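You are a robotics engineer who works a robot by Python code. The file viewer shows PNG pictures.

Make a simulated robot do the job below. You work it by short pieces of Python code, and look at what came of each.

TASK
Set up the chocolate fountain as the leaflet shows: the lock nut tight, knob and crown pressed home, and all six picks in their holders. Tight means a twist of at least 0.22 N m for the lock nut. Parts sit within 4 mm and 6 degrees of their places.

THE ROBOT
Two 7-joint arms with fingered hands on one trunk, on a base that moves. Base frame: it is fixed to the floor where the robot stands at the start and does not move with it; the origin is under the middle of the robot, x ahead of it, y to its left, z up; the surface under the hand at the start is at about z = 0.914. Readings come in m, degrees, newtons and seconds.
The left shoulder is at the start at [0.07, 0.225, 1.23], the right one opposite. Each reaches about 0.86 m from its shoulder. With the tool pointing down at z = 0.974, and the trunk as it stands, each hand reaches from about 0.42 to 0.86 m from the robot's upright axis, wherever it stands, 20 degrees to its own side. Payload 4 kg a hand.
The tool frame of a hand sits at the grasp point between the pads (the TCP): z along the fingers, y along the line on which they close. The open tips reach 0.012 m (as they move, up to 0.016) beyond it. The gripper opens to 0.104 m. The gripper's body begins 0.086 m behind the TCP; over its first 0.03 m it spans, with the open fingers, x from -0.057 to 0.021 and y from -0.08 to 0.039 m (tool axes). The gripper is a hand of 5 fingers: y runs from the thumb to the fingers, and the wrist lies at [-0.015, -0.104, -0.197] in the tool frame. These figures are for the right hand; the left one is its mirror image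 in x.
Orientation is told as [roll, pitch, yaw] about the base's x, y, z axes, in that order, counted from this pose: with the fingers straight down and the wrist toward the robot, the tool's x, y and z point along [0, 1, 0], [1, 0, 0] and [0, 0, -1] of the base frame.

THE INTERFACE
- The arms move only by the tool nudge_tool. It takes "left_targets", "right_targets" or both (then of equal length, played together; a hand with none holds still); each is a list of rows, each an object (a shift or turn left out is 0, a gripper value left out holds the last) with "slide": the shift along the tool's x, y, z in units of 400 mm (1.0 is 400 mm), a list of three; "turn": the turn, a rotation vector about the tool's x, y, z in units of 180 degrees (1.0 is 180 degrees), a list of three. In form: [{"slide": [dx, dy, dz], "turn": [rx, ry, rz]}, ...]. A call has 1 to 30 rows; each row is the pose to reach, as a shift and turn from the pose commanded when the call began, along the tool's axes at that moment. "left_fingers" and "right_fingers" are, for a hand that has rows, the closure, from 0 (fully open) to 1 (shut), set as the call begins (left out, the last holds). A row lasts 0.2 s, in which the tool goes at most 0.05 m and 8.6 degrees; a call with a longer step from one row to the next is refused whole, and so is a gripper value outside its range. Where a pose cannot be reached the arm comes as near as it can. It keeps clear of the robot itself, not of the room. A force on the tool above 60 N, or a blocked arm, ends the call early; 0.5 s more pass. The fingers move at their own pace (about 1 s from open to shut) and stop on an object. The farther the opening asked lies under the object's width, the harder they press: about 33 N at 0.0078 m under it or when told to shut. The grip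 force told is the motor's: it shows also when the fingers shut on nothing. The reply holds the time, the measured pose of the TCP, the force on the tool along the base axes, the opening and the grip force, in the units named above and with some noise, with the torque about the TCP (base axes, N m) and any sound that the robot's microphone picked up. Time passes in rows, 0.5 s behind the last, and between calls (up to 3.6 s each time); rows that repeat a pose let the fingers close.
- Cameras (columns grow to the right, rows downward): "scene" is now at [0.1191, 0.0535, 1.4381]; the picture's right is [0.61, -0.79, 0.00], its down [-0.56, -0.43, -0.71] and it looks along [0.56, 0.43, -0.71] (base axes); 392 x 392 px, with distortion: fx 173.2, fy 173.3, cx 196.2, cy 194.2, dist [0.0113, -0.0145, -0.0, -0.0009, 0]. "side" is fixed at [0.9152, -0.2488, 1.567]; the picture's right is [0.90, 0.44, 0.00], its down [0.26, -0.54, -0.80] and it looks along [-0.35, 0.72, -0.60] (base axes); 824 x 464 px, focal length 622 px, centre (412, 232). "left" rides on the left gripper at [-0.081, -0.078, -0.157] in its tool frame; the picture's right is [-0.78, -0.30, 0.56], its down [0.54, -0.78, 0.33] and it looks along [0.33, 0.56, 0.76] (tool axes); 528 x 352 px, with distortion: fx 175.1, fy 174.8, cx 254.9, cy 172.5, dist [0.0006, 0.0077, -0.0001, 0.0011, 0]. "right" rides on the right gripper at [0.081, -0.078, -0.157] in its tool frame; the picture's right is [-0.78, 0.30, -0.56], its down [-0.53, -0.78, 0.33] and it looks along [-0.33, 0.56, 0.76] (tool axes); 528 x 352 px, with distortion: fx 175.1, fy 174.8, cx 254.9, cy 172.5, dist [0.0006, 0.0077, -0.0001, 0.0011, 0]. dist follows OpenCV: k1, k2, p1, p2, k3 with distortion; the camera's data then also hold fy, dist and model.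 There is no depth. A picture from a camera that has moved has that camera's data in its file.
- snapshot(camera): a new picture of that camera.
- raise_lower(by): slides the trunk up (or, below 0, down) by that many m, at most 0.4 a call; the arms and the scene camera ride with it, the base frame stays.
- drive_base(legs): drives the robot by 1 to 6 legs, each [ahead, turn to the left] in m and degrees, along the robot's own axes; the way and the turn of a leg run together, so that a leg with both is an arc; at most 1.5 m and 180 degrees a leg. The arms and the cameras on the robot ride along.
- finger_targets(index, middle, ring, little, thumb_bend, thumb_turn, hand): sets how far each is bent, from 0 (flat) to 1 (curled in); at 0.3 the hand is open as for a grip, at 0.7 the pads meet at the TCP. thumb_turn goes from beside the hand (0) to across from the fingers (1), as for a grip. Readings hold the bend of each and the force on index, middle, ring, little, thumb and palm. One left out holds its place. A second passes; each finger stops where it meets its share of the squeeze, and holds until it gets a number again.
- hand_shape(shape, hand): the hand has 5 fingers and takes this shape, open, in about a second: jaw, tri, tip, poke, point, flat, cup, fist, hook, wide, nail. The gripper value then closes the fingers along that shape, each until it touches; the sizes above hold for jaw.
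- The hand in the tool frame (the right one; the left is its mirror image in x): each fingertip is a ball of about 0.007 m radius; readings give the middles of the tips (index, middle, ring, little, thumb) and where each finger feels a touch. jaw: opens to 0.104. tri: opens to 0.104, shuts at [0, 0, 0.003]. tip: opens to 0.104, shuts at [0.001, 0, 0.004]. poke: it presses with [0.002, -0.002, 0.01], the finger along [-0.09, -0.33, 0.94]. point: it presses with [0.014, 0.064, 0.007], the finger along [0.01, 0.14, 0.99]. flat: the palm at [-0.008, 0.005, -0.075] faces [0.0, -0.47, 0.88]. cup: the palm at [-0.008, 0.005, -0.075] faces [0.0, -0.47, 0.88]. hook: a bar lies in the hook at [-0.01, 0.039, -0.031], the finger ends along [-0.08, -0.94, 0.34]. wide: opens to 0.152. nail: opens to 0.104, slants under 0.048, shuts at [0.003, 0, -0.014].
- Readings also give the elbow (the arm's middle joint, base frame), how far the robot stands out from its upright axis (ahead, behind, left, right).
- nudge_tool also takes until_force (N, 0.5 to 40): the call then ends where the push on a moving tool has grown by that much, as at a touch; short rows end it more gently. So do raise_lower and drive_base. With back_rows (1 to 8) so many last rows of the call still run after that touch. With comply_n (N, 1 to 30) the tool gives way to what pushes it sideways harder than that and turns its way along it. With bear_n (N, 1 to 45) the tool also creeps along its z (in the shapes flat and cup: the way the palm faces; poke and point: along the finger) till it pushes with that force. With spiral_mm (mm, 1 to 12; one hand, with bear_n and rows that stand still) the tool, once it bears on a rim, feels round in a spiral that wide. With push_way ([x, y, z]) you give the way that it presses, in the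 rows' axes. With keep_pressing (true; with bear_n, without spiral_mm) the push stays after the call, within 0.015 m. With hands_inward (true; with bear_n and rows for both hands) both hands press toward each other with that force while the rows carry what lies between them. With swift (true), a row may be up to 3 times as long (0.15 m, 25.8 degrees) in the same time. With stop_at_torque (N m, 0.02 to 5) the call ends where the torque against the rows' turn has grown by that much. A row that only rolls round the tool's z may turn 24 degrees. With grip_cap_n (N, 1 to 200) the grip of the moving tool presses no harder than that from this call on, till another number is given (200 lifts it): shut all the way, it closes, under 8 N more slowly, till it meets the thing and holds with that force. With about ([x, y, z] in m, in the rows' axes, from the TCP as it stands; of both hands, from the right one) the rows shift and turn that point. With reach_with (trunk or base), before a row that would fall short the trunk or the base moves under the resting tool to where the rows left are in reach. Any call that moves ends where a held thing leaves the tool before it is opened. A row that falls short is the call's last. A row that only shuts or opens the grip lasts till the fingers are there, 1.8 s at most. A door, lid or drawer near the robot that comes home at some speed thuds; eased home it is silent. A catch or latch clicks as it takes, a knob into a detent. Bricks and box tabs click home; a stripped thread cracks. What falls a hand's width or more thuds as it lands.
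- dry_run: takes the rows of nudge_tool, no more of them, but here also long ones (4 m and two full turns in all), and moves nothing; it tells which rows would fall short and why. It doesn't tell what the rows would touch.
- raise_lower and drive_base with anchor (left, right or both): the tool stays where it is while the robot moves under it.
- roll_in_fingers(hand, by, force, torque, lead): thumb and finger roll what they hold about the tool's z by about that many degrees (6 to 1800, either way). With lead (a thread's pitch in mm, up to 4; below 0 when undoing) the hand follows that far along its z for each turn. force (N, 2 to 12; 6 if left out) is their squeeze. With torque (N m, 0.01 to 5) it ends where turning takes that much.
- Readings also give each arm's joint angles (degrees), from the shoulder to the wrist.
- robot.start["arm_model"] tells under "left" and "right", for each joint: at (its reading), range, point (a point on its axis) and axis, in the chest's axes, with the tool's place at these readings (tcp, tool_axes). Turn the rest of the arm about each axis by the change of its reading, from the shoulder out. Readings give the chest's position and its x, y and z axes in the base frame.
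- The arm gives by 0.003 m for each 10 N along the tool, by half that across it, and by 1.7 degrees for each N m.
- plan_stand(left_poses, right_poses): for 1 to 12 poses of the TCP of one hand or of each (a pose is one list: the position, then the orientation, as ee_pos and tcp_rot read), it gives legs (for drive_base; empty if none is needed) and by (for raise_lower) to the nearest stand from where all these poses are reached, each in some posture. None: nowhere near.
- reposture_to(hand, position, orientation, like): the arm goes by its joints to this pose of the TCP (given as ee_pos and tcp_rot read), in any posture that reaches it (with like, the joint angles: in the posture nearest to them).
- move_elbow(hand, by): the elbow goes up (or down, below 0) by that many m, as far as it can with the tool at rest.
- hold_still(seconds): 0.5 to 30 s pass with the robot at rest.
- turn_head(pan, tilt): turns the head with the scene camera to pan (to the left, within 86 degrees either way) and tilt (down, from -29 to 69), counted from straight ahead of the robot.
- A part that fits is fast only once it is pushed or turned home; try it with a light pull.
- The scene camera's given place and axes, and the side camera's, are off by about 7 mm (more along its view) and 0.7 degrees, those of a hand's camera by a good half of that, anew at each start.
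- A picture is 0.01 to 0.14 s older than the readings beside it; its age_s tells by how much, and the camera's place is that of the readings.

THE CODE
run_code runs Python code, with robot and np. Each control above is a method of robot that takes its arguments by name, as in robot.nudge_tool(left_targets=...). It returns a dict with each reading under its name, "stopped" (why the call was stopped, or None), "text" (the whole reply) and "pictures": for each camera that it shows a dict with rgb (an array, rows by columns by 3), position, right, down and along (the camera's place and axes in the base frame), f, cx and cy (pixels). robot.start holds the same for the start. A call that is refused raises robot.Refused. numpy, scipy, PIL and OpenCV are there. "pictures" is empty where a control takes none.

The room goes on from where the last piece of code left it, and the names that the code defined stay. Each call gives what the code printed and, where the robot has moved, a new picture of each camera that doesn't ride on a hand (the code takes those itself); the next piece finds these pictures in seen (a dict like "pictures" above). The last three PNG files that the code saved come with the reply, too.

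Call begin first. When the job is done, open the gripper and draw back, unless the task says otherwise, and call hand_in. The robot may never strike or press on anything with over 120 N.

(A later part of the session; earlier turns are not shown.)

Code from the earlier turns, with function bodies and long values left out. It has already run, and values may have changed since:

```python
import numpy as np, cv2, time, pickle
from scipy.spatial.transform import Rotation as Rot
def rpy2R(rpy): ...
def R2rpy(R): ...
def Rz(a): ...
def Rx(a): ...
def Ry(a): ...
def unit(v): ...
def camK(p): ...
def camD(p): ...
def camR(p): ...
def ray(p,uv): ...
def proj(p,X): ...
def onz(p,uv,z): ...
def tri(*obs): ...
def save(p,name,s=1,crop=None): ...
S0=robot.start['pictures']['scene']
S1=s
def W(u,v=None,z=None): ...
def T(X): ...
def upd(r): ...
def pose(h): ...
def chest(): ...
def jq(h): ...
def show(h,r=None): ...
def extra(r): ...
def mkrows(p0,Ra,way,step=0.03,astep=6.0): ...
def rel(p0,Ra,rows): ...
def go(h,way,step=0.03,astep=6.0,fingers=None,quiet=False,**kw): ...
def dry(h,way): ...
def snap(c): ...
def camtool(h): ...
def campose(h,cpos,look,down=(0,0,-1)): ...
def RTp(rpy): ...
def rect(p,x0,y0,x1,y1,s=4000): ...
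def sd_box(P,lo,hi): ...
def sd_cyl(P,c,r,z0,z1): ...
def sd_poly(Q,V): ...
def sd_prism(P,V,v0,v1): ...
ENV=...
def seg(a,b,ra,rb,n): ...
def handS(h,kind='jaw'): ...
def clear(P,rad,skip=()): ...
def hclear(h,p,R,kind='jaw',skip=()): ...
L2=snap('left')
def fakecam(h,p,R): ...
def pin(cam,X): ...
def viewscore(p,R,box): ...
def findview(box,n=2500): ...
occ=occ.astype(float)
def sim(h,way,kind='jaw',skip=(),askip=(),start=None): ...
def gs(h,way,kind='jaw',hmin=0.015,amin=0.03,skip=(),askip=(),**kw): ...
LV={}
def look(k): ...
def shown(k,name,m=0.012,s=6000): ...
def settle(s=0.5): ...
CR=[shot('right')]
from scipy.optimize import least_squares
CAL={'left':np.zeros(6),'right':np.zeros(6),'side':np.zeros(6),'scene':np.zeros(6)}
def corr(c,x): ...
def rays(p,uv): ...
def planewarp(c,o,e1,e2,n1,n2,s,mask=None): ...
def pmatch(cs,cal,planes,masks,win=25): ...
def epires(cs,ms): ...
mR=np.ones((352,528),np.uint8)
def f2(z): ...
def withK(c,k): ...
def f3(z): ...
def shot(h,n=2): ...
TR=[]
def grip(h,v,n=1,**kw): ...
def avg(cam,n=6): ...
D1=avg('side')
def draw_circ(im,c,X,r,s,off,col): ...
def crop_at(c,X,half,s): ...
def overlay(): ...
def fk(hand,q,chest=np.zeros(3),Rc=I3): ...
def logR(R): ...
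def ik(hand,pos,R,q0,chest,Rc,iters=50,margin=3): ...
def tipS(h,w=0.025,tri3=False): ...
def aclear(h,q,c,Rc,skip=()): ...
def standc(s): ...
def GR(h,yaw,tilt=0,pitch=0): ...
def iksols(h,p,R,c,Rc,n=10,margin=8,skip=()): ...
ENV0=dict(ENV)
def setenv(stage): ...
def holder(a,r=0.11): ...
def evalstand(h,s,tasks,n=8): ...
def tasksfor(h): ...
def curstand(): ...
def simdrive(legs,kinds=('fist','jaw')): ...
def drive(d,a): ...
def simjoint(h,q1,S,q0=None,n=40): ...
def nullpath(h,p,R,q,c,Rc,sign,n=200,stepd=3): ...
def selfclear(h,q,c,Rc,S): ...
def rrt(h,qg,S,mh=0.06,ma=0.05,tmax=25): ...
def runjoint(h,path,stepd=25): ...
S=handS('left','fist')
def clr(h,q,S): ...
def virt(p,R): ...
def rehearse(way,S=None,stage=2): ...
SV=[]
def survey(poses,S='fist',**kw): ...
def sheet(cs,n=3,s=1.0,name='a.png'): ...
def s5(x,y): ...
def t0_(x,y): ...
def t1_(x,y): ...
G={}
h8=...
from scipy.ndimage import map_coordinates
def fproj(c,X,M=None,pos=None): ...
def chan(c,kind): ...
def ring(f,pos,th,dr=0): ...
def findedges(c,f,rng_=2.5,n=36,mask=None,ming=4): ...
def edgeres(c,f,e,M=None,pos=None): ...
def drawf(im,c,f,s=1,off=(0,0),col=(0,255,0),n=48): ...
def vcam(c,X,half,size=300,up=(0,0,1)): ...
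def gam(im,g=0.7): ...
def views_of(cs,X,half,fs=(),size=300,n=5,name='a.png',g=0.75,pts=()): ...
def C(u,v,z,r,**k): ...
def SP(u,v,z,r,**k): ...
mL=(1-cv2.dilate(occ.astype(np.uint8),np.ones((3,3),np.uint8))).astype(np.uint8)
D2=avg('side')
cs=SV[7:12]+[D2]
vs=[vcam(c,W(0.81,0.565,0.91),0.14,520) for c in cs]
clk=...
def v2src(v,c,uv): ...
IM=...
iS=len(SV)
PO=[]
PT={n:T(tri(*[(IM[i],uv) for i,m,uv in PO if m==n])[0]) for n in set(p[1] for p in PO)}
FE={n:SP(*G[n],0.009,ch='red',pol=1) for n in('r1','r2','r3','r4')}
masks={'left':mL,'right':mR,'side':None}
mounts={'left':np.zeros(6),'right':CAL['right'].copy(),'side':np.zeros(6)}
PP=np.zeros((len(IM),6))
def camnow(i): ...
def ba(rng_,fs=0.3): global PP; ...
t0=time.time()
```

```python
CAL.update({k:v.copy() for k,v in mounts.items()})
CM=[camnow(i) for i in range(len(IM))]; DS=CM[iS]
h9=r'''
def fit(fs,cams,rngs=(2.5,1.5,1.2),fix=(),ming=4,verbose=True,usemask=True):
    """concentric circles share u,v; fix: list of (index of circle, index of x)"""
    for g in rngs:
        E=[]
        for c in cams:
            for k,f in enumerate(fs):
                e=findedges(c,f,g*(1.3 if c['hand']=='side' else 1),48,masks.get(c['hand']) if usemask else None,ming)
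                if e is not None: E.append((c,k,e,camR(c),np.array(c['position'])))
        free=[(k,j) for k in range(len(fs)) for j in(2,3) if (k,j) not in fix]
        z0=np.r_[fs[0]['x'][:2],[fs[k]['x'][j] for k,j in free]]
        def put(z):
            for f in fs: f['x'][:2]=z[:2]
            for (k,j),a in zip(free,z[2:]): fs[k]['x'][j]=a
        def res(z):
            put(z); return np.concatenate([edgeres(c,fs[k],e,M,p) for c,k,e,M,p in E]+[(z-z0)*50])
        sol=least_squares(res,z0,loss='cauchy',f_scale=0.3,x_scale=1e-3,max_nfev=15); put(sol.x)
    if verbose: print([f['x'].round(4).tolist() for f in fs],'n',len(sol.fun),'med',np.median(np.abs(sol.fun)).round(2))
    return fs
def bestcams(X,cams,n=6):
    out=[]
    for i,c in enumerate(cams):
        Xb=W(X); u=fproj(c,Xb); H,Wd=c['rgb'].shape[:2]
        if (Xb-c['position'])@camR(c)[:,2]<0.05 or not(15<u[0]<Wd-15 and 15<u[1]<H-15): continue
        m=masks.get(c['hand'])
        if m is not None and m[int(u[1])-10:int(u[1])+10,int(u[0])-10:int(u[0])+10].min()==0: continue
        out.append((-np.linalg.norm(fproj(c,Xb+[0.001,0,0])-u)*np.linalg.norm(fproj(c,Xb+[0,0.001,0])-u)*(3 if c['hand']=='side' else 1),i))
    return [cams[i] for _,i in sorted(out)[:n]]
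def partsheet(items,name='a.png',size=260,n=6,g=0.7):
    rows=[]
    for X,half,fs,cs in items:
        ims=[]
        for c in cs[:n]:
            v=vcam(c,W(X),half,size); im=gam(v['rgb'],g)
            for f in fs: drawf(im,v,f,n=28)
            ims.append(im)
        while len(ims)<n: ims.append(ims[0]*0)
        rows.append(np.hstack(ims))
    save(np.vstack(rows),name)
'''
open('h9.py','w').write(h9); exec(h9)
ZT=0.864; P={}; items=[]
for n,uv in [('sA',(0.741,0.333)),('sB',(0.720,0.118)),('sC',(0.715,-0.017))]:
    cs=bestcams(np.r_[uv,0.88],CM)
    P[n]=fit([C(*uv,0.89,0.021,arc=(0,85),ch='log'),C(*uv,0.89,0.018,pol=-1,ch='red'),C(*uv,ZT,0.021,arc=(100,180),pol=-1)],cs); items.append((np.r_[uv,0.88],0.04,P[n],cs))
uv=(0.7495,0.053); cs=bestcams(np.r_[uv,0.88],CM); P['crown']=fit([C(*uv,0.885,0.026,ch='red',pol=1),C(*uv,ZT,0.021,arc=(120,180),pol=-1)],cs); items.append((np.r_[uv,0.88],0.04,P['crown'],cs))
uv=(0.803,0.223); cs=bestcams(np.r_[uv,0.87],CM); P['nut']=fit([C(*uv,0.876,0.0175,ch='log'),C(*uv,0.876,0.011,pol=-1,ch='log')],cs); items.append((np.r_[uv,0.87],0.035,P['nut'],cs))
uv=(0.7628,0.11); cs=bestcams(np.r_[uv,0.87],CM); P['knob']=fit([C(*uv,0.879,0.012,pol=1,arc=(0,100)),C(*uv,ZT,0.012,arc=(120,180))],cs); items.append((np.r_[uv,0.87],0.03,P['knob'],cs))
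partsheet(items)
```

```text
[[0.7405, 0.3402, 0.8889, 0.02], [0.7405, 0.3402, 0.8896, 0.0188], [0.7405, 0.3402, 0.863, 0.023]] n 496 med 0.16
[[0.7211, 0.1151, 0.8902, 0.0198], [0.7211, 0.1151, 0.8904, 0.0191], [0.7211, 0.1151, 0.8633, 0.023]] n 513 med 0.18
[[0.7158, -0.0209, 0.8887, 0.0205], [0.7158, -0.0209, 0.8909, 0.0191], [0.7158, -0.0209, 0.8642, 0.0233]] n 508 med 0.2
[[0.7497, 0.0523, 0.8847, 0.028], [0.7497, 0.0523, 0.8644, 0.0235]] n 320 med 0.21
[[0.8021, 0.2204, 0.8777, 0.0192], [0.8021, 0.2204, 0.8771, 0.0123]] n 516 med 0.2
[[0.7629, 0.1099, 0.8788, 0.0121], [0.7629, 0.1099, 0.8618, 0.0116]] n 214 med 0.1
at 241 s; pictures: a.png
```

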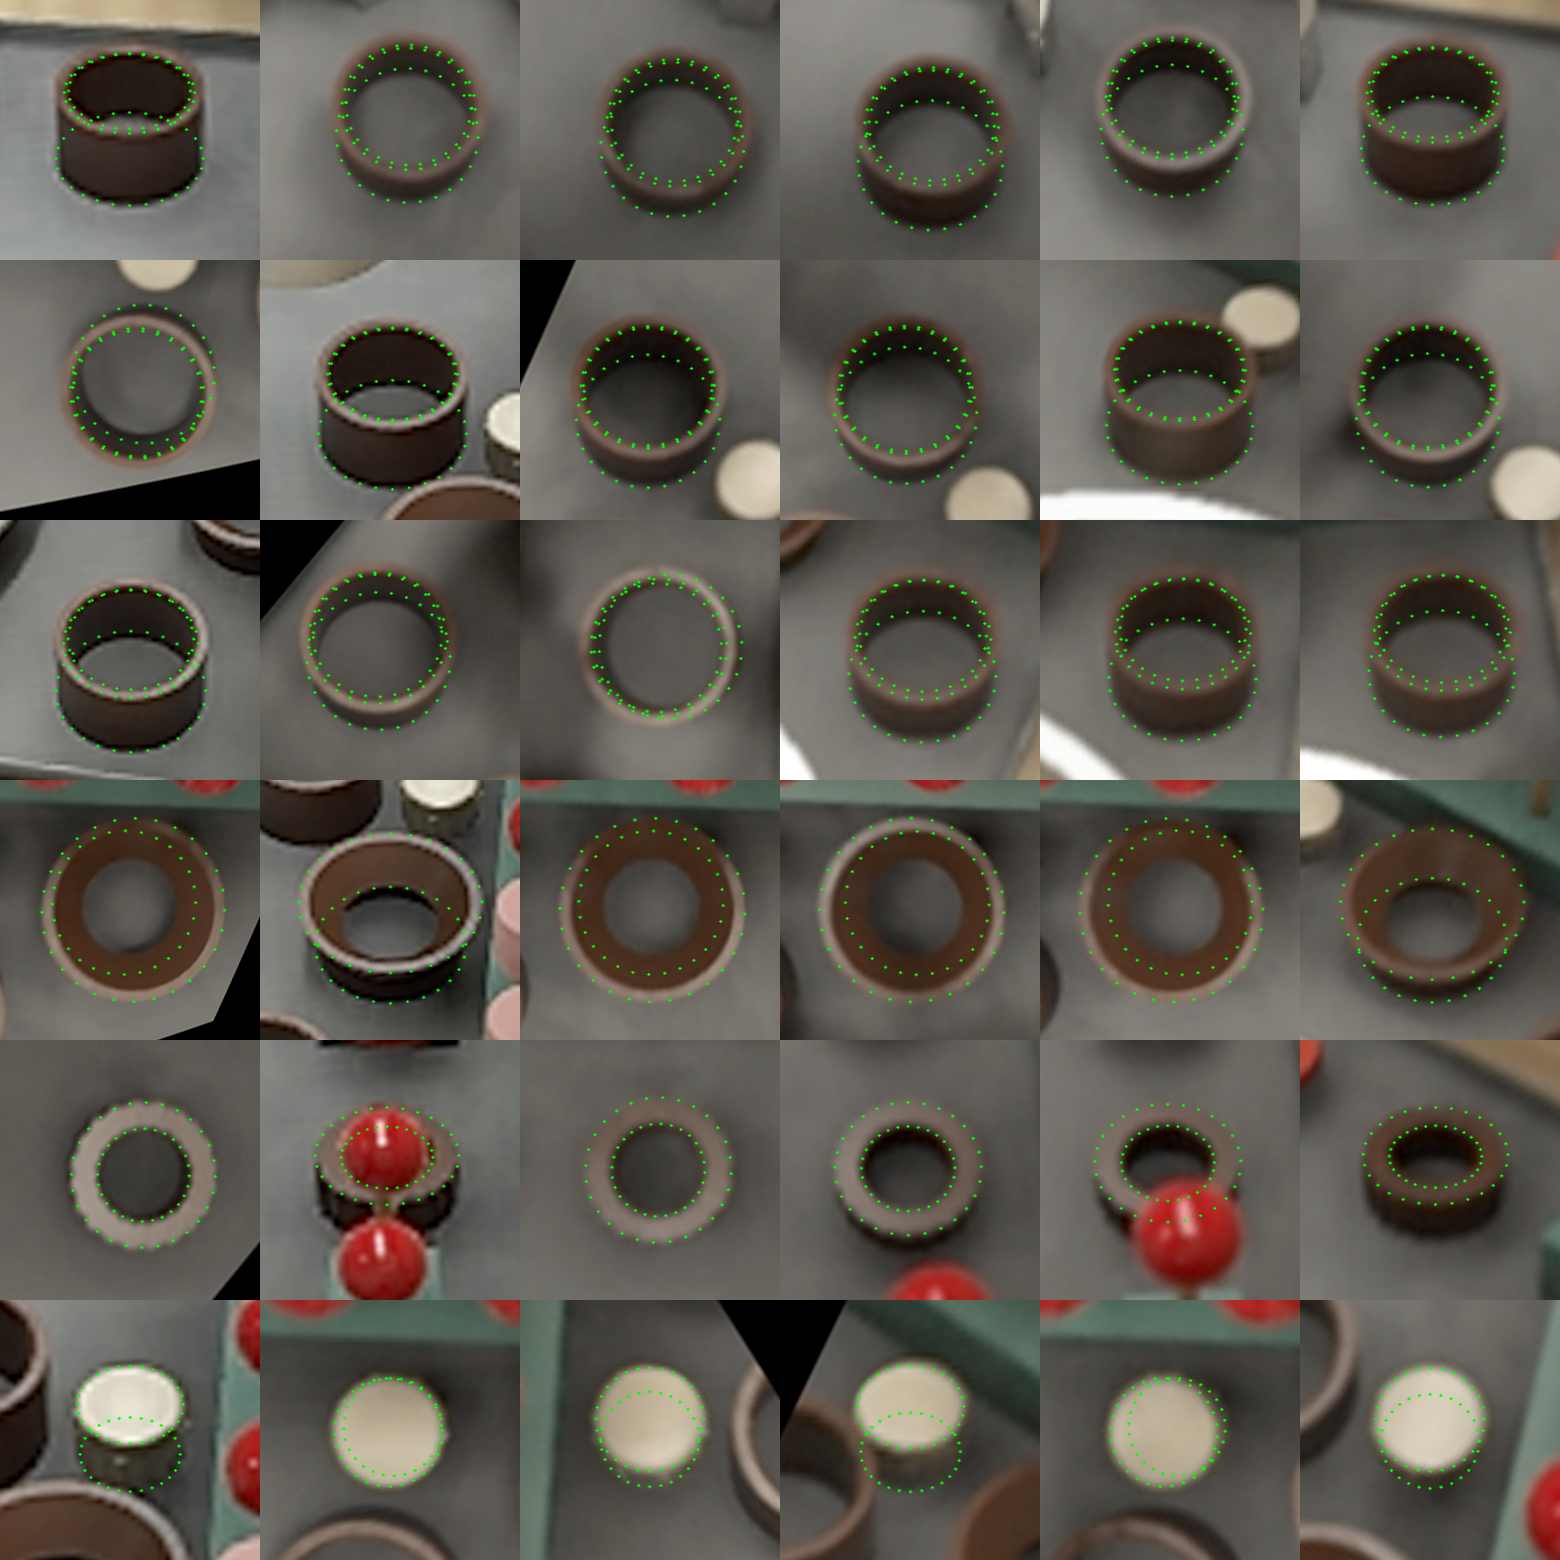

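```python
items=[]
for n,uv,rs in [('tS',(0.678,0.217),0.038),('tL',(0.557,0.219),0.062),('tM',(0.553,0.343),0.05)]:
    cs=bestcams(np.r_[uv,0.88],CM,8)
    P[n]=fit([C(*uv,0.896,0.023),C(*uv,0.896,0.0195),C(*uv,ZT,rs,arc=(70,180))],cs,rngs=(2,1.5,1.0)); items.append((np.r_[uv,0.88],0.07,P[n],cs))
uv=(0.5868,0.0527); cs=bestcams(np.r_[uv,0.88],CM,8)
P['bowl']=fit([C(*uv,0.905,0.095),C(*uv,0.905,0.085),C(*uv,0.8668,0.0126),C(*uv,0.8668,0.065,arc=(0,100))],cs,rngs=(4,2,1.2)); items.append((np.r_[uv,0.88],0.11,P['bowl'],cs))
cs=[CM[i] for i in(7,8,9,10,11,iS)]; uv=(0.812,0.5705)
P['dome']=fit([C(*uv,0.94,0.066),C(*uv,0.876,0.075,arc=(120,180)),C(*uv,0.965,0.012,arc=(0,100))],cs,rngs=(3,1.5,1.0),ming=2); items.append((np.r_[uv,0.94],0.09,P['dome'],cs)); items.append((np.r_[uv,0.955],0.03,P['dome'][2:],cs))
partsheet(items)
views_of([DS,CM[1],CM[2],CM[5],CM[6],CM[7],CM[11],CM[iS+2]],(0.672,0.325,0.96),0.12,size=500,n=4,name='b.png')
```

```text
[[0.6791, 0.2159, 0.8946, 0.0197], [0.6791, 0.2159, 0.8946, 0.0197], [0.6791, 0.2159, 0.8628, 0.0399]] n 933 med 0.11
[[0.5586, 0.2205, 0.8951, 0.0197], [0.5586, 0.2205, 0.8953, 0.0197], [0.5586, 0.2205, 0.8631, 0.0639]] n 856 med 0.21
[[0.5541, 0.3441, 0.895, 0.0237], [0.5541, 0.3441, 0.8953, 0.0201], [0.5541, 0.3441, 0.8626, 0.0519]] n 556 med 0.21
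[[0.5868, 0.0527, 0.8985, 0.0947], [0.5868, 0.0527, 0.8977, 0.0849], [0.5868, 0.0527, 0.8668, 0.0127], [0.5868, 0.0527, 0.8663, 0.0631]] n 1140 med 0.2
[[0.8119, 0.5707, 0.9315, 0.0645], [0.8119, 0.5707, 0.8778, 0.078], [0.8119, 0.5707, 0.9588, 0.0106]] n 495 med 0.19
at 241 s; pictures: a.png, b.png
```

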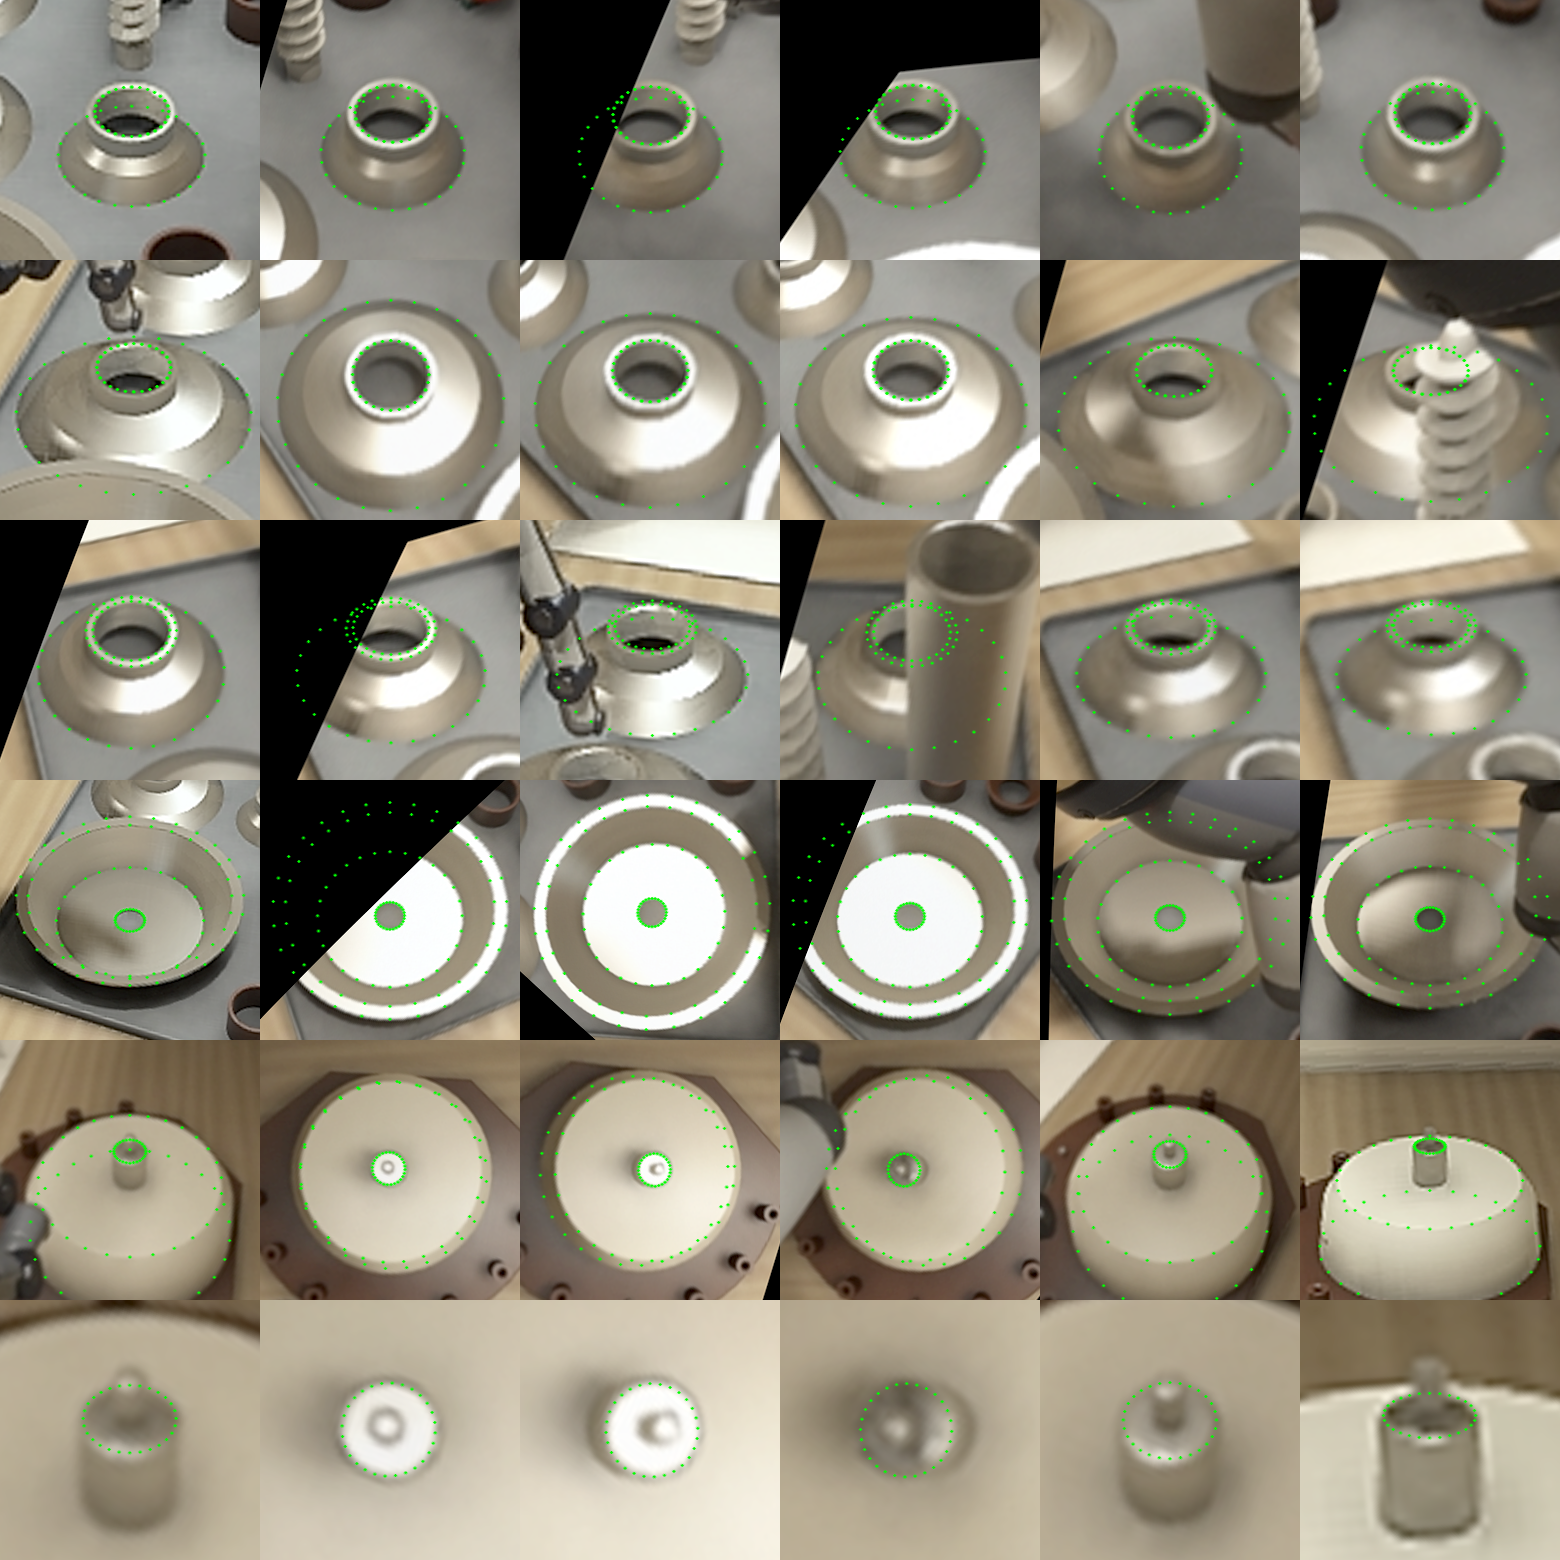

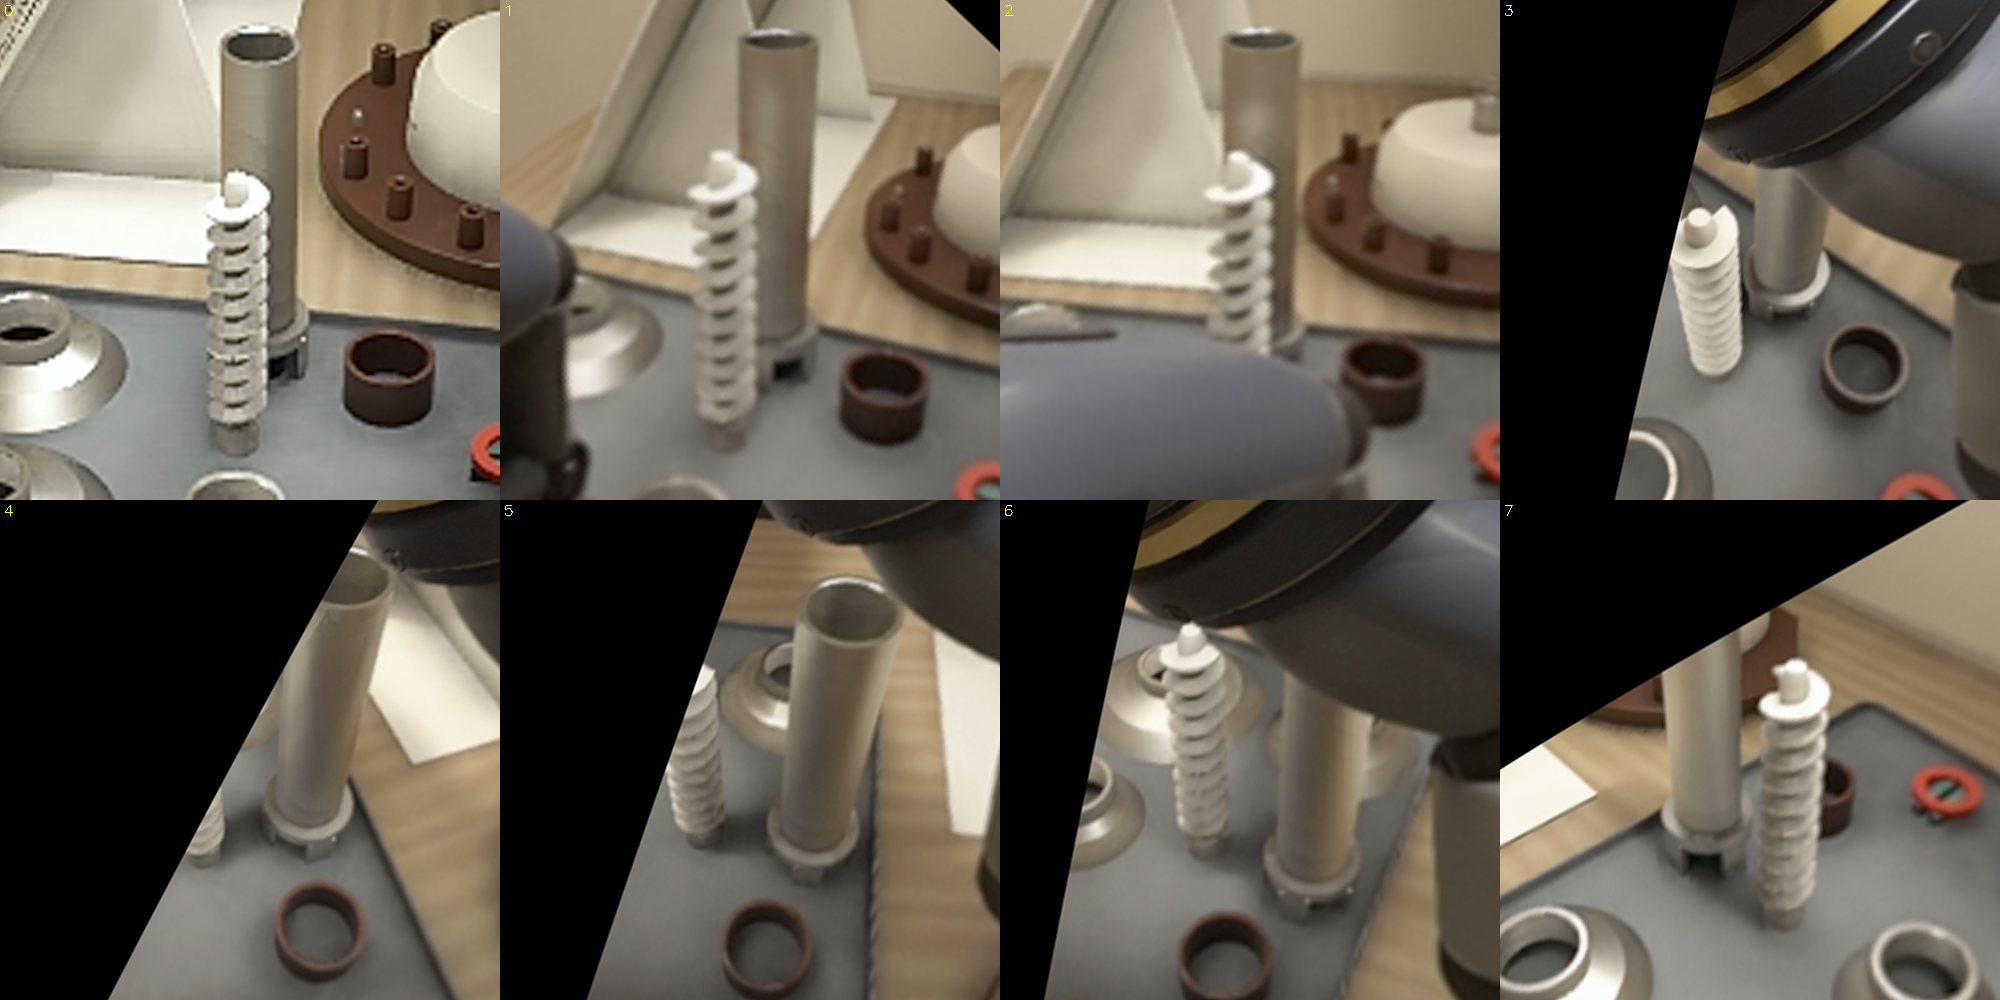

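```python
cs=[DS,CM[1],CM[2],CM[5],CM[6],CM[7],CM[11],CM[iS+2]]; vs=[vcam(c,W(0.672,0.325,0.96),0.12,500) for c in cs]
def tv(*obs,n=4,size=500):
    X,e=tri(*[(vs[k],np.array(uv)-[size*(k%n),size*(k//n)]) for k,uv in obs]); print(T(X),e); return T(X)
at=tv((0,(236,178)),(1,(722,157)),(2,(1240,157)),(3,(1698,220)),(6,(1190,632)),(7,(1795,667)))
ab=tv((0,(237,442)),(1,(727,440)),(4,(203,853)),(5,(704,835)),(6,(1206,845)),(7,(1783,915)))
tt=tv((0,(260,46)),(1,(778,39)),(2,(1260,39)),(5,(851,611)))
P['tube']=fit([C(*tt,0.018),C(*tt,0.0155)],[DS,CM[1],CM[2],CM[7],CM[6]],rngs=(1.5,1.0))
cs2=[CM[1],CM[2],CM[7],CM[8],CM[11],DS]
ims=[cv2.resize(gam(c['rgb'][0:352,0:400]),None,fx=1.6,fy=1.6,interpolation=cv2.INTER_CUBIC) for c in cs2[:5]]+[cv2.resize(DS['rgb'][0:352,200:600],None,fx=1.6,fy=1.6)]
sheet(ims,3); print(ims[0].shape)
```

```text
[0.6705 0.2957 1.0199] [0.001  0.0004 0.001  0.0014 0.0007 0.0008]
[0.6698 0.2961 0.8637] [0.0005 0.0012 0.0002 0.0008 0.0014 0.0008]
[0.6726 0.3614 1.0517] [0.0003 0.0001 0.0005 0.0004]
[[0.6731, 0.3608, 1.0521, 0.0153], [0.6731, 0.3608, 1.052, 0.0152]] n 348 med 0.29
(563, 640, 3)
at 241 s; pictures: a.png
```

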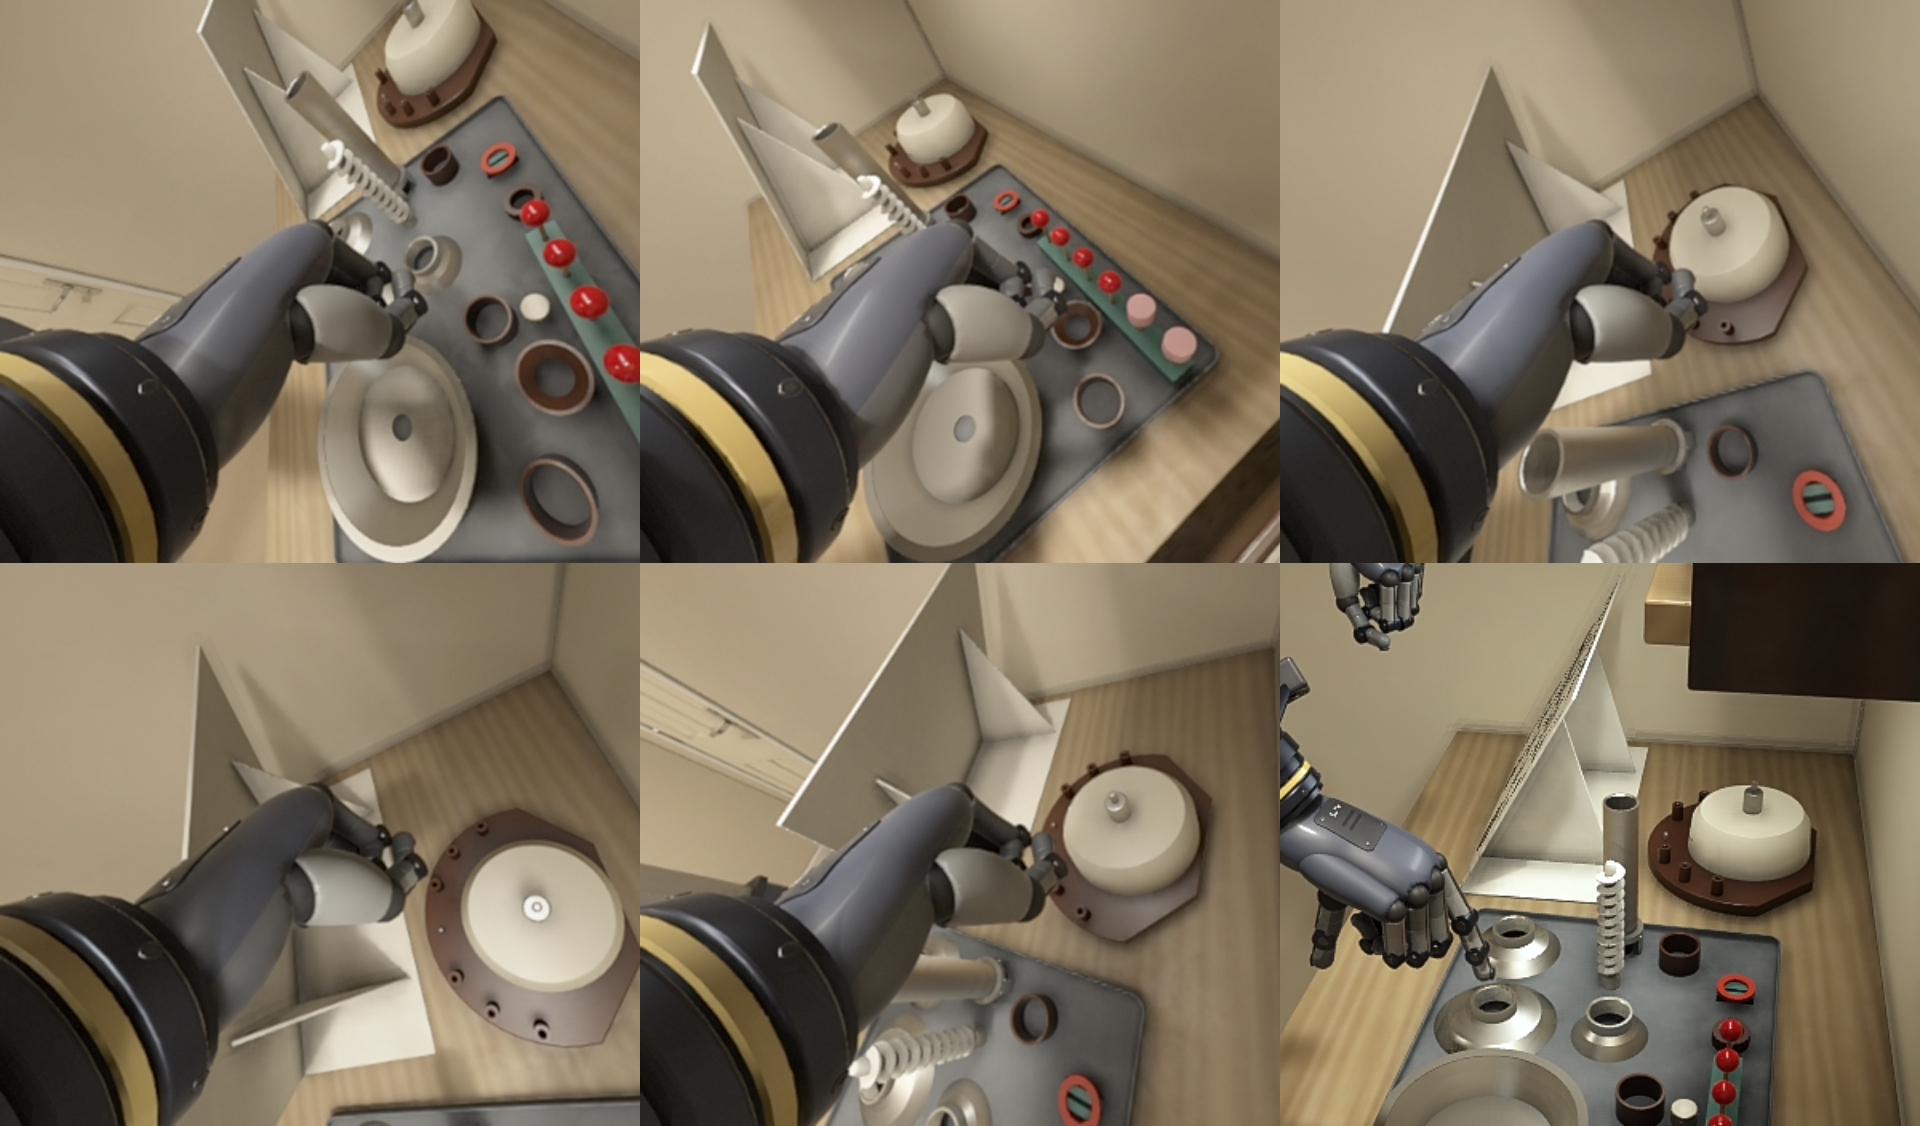

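```python
def sh(k,x,y):
    u=np.array([x-640*(k%3),y-563*(k//3)],float); u=(u+.5)/1.6-.5
    return (cs2[k],u+([200,0] if k==5 else 0))
def tt_(n,*o): X,e=tri(*o); print(n,T(X),e); return T(X)
tt_('TR',sh(0,199,31),sh(1,694,71),sh(4,779,824)); tt_('TL',sh(1,709,23),sh(2,1491,66),sh(3,199,645),sh(5,1620,577))
tt_('finR top',sh(0,247,68),sh(1,738,119),sh(3,232,1044),sh(4,877,781)); tt_('finL top',sh(0,255,10),sh(2,1506,141),sh(3,233,762),sh(4,960,629))
tt_('finL end',sh(2,1624,210),sh(3,375,811),sh(4,1053,732),sh(5,1635,771))
tt_('foot BR',sh(2,1651,373),sh(3,434,1053)); tt_('BR',sh(1,812,280),sh(3,303,1074),sh(5,1462,892))
tt_('wall corner',sh(1,945,78),sh(2,1758,93),sh(3,552,667),sh(5,1856,752))
S1c=S1
print('rack',[T(onz(DS,s5(*q),z)) for q,z in [((1030,1512),0.882),((1138,1524),0.882),((1028,1565),0.8635),((1105,898),0.882)]])
for n,uv in(('p1',(0.7945,0.003)),('p2',(0.7925,-0.037))):
    P[n]=fit([C(*uv,0.9415,0.010,ch='red',pol=1,arc=(0,90))],bestcams(np.r_[uv,0.93],CM,8))
# shelf, from the calibrated side camera and the scene picture
print(T(tri((S0,(996/3,115/3)),(DS,(428.5,49)))[0]))
up=[c for c in (L2,LV['34'][0])]
save(np.hstack([L2['rgb'],LV['34'][0]['rgb'],LV['67'][0]['rgb']]),'a.png',1.25)
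partsheet([(np.r_[0.7935,-0.017,0.91],0.06,P['p1']+P['p2'],bestcams([0.7935,-0.017,0.91],CM,8)),(np.r_[0.8048,0.2905,0.872],0.035,[FE['seal']],bestcams([0.8048,0.2905,0.872],CM,8)),(np.r_[0.703,0.578,0.88],0.025,[],[CM[i] for i in(1,8,9,10,11,iS)])],'b.png',size=300)
```

```text
TR [0.6121 0.4503 1.1225] [0.0013 0.001  0.0004]
TL [0.6096 0.8725 1.1189] [0.0015 0.0006 0.0021 0.0037]
finR top [0.5829 0.5329 1.0636] [0.0036 0.0003 0.0026 0.0009]
finL top [0.5817 0.7866 1.0623] [0.0035 0.0012 0.0017 0.0008]
finL end [0.6416 0.7823 0.8607] [0.0039 0.0033 0.0034 0.0013]
foot BR [0.65   0.4491 0.8609] [0.001 0.001]
BR [0.4621 0.4497 0.8626] [0.0012 0.0028 0.0039]
wall corner [0.9695 0.8991 0.8535] [0.0033 0.0016 0.0014 0.0032]
rack [array([ 0.7783, -0.0487,  0.882 ]), array([ 0.8057, -0.0488,  0.882 ]), array([ 0.7788, -0.0516,  0.8635]), array([0.7863, 0.1752, 0.882 ])]
[[0.7937, 0.0016, 0.9452, 0.0113]] n 195 med 0.11
[[0.7924, -0.0383, 0.9445, 0.0113]] n 204 med 0.23
[ 0.7414 -0.1175  1.4106]
at 241 s; pictures: a.png, b.png
```

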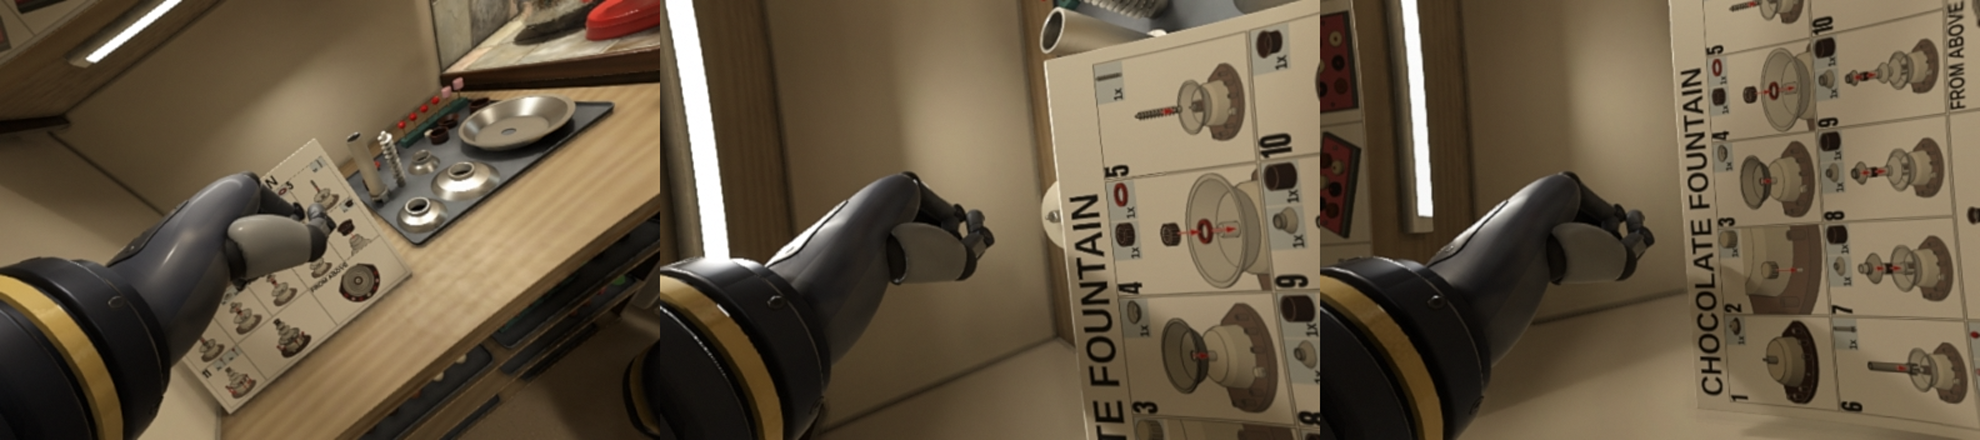

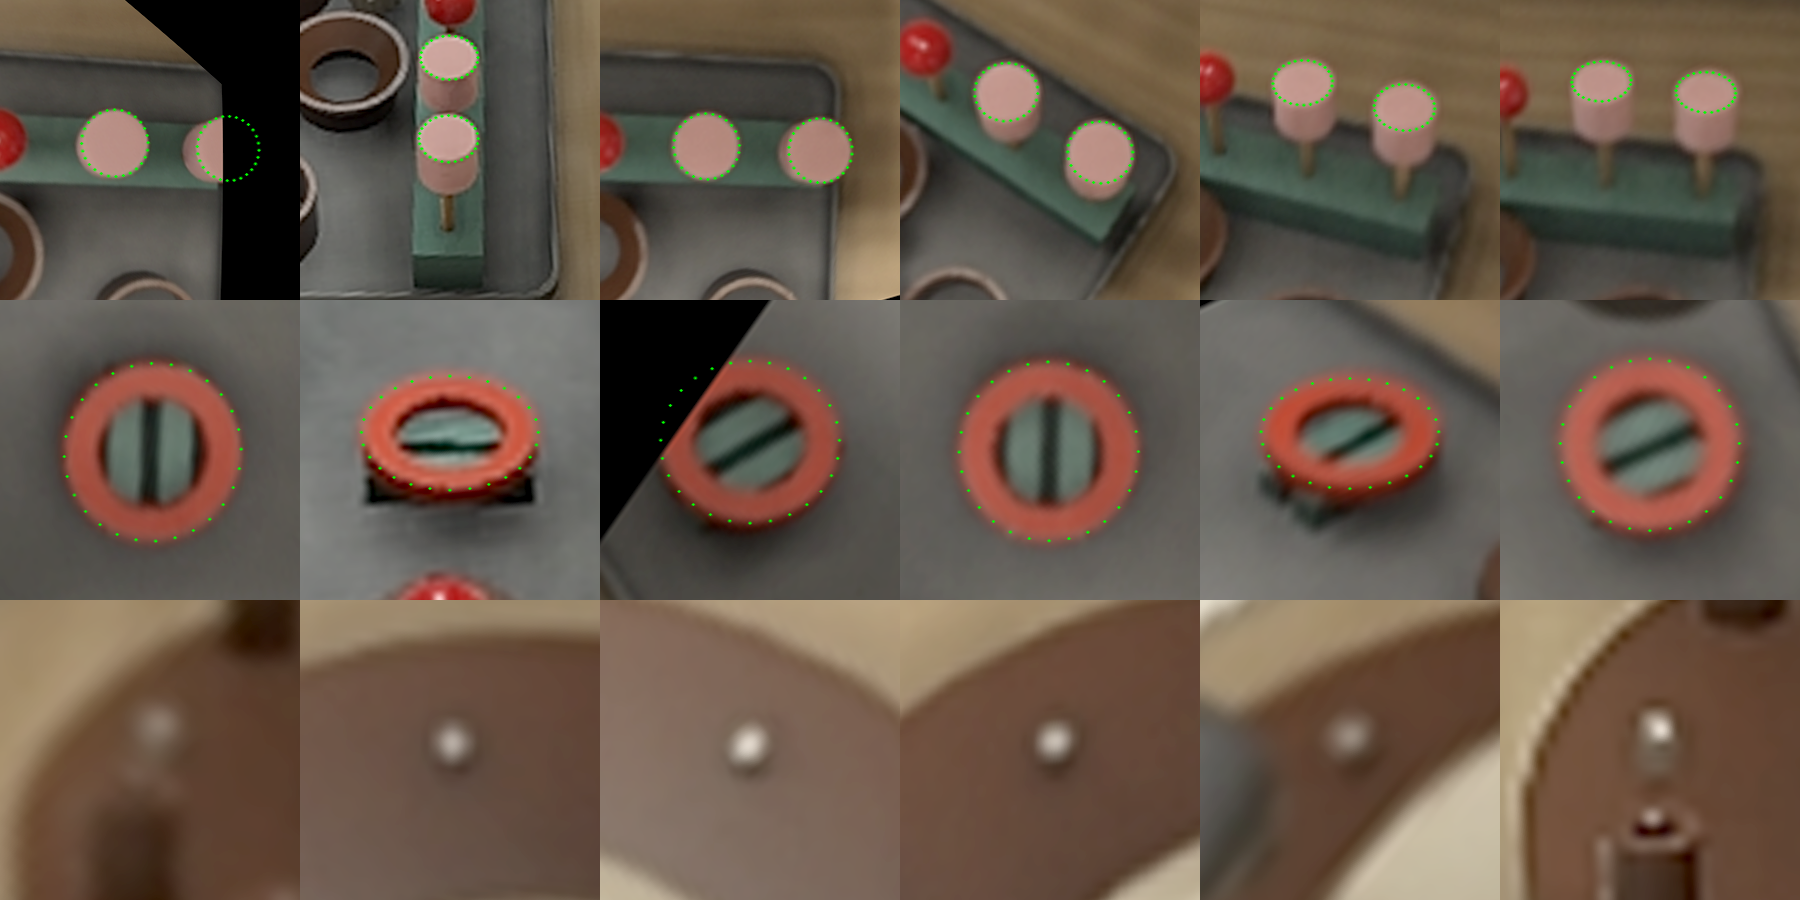

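```python
h10=r'''
F=np.array([0.8119,0.5706]); ZT=0.8635
def sd_rev(P,c,V):
    Q=np.stack([np.hypot(P[...,0]-c[0],P[...,1]-c[1]),P[...,2]],-1); return sd_poly(Q,V)
def rev(c,V): return lambda P,c=tuple(c),V=np.array(V,float):sd_rev(P,c,V)
def cyl(c,r,z0,z1): return lambda P,c=tuple(c):sd_cyl(P,c,r,z0,z1)
def sph(c,r): return lambda P,c=np.array(c):np.linalg.norm(P-c,axis=-1)-r
def union(*fs): return lambda P:np.min([f(P) for f in fs],0)
def tierf(c,z0,R): return union(cyl(c,0.0237,z0,z0+0.032),rev(c,[(-R,z0),(R,z0),(R-0.011,z0+0.011),(0.0237,z0+0.022),(-0.0237,z0+0.022),(-R+0.011,z0+0.011)]))
def bowlf(c,z0): return union(rev(c,[(0.063,z0),(0.066,z0),(0.088,z0+0.033),(0.085,z0+0.035),(0.063,z0+0.003)]),rev(c,[(0.085,z0+0.032),(0.095,z0+0.032),(0.095,z0+0.035),(0.085,z0+0.035)]),cyl(c,0.065,z0,z0+0.003))
def pickf(c,z,pink=False): return union(cyl(c,0.0113,z-0.01,z+0.011) if pink else sph(np.r_[c[:2],z],0.0103),cyl(c,0.002,z-0.06,z))
HOLD={k:PT[k][:2].copy() for k in('h30','h53','h76','hm30','hm53','hm76')}
ENV.clear()
ENV.update({'table':lambda P:sd_box(P,[0.345,-0.12,0],[1.2,0.92,0.860]),'tray':lambda P:sd_box(P,[0.48,-0.07,0.8],[0.85,0.41,ZT]),
 'back':lambda P:0.965-P[...,0],'lwall':lambda P:0.895-P[...,1],'shelf':lambda P:sd_box(P,[0.74,-0.125,1.392],[1.2,0.92,2.2]),
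 'counter':ENV0['counter'],'cstuff':ENV0['cstuff'],'towel':ENV0['towel'],
 'leaflet':union(lambda P:sd_prism(P,[(0.458,0.86),(0.464,0.86),(0.614,1.121),(0.609,1.124)],0.448,0.874),lambda P:sd_prism(P,[(0.464,0.86),(0.643,0.86),(0.583,1.065)],0.53,0.536),lambda P:sd_prism(P,[(0.464,0.86),(0.643,0.86),(0.583,1.065)],0.782,0.788)),
 'plate':cyl(F,0.13,0.86,0.8765),'dome':rev(F,[(-0.078,0.876),(0.078,0.876),(0.075,0.915),(0.0645,0.932),(-0.0645,0.932),(-0.075,0.915)]),
 'boss':union(cyl(F,0.012,0.93,0.959),cyl(F,0.004,0.95,0.973)),'holders':union(*[cyl(HOLD[k],0.0075,0.876,0.8985) for k in HOLD]),
 'tube':union(cyl((0.673,0.361),0.018,ZT,1.053),cyl((0.673,0.361),0.025,ZT,0.887)),'auger':cyl((0.6702,0.2959),0.015,ZT,1.022),
 'rack':lambda P:sd_poly(P[...,:2],[(0.778,-0.052),(0.806,-0.053),(0.815,0.178),(0.786,0.179)]).clip(0)+0*P[...,2] if False else np.maximum(sd_poly(P[...,:2],[(0.778,-0.052),(0.806,-0.053),(0.815,0.178),(0.786,0.179)]),P[...,2]-0.883),
 'bowl':bowlf(P['bowl'][0]['x'],ZT),'crown':rev(P['crown'][0]['x'],[(-0.0235,ZT),(0.0235,ZT),(0.0282,0.885),(-0.0282,0.885)]),
 'nut':cyl(P['nut'][0]['x'],0.019,ZT,0.878),'seal':cyl(FE['seal']['x'],0.0206,ZT,0.879),'knob':cyl(P['knob'][0]['x'],0.012,ZT,0.879)})
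for n in('sA','sB','sC'): ENV[n]=cyl(P[n][0]['x'],0.023,ZT,0.8905)
for n,R_ in(('tS',0.04),('tM',0.052),('tL',0.064)): ENV[n]=tierf(P[n][0]['x'],ZT,R_)
for n in('r1','r2','r3','r4'): ENV[n]=pickf(FE[n]['x'],0.934)
for n in('p1','p2'): ENV[n]=pickf(P[n][0]['x'],0.934,True)
def hclear2(h,p,R,S,skip=(),k=3):
    X=T(S[:,:3]@R.T+p); return [(round(d*1000,1),n,i) for d,n,i in sorted((float((v:=f(X)-S[:,3]).min()),n,int(v.argmin())) for n,f in ENV.items() if n not in skip)[:k]]
def bestarm(h,p,R,q0=None,skip=()):
    c,Rc=chest(); q,e=ik(h,p,R,jq(h) if q0 is None else q0,c,Rc,iters=80); return aclear(h,q,c,Rc,skip),q.round(),round(e,4)
'''
open('h10.py','w').write(h10); exec(h10)
S=tipS('left',0.031); kp=np.r_[P['knob'][0]['x'][:2],0.877]; pin=np.r_[PT['pin'][:2],0.891]
print('pick')
for yaw in(80,90,100):
    for t,pt in((0,0),(4,0),(8,0),(5,-10),(10,-10),(5,10)):
        print(yaw,t,pt,hclear2('left',W(kp),GR('left',yaw,t,pt),S,skip=('knob','tray'),k=4))
print('place')
for yaw in(90,105,120,135):
    for t,pt in((0,0),(5,0),(5,-10),(5,10)):
        R=GR('left',yaw,t,pt); print(yaw,t,pt,hclear2('left',W(pin),R,S,skip=('plate',)),bestarm('left',W(pin),R,[110,50,120,75,0,25,-100]))
```

```text
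Traceback (most recent call last):
  File "code54", line 34, in <module>
    open('h10.py','w').write(h10); exec(h10)
                                   ~~~~^^^^^
  File "<string>", line 29
SyntaxError: assignment expression cannot be used in a comprehension iterable expression
at 241 s; pictures: none, as the robot has not moved
```

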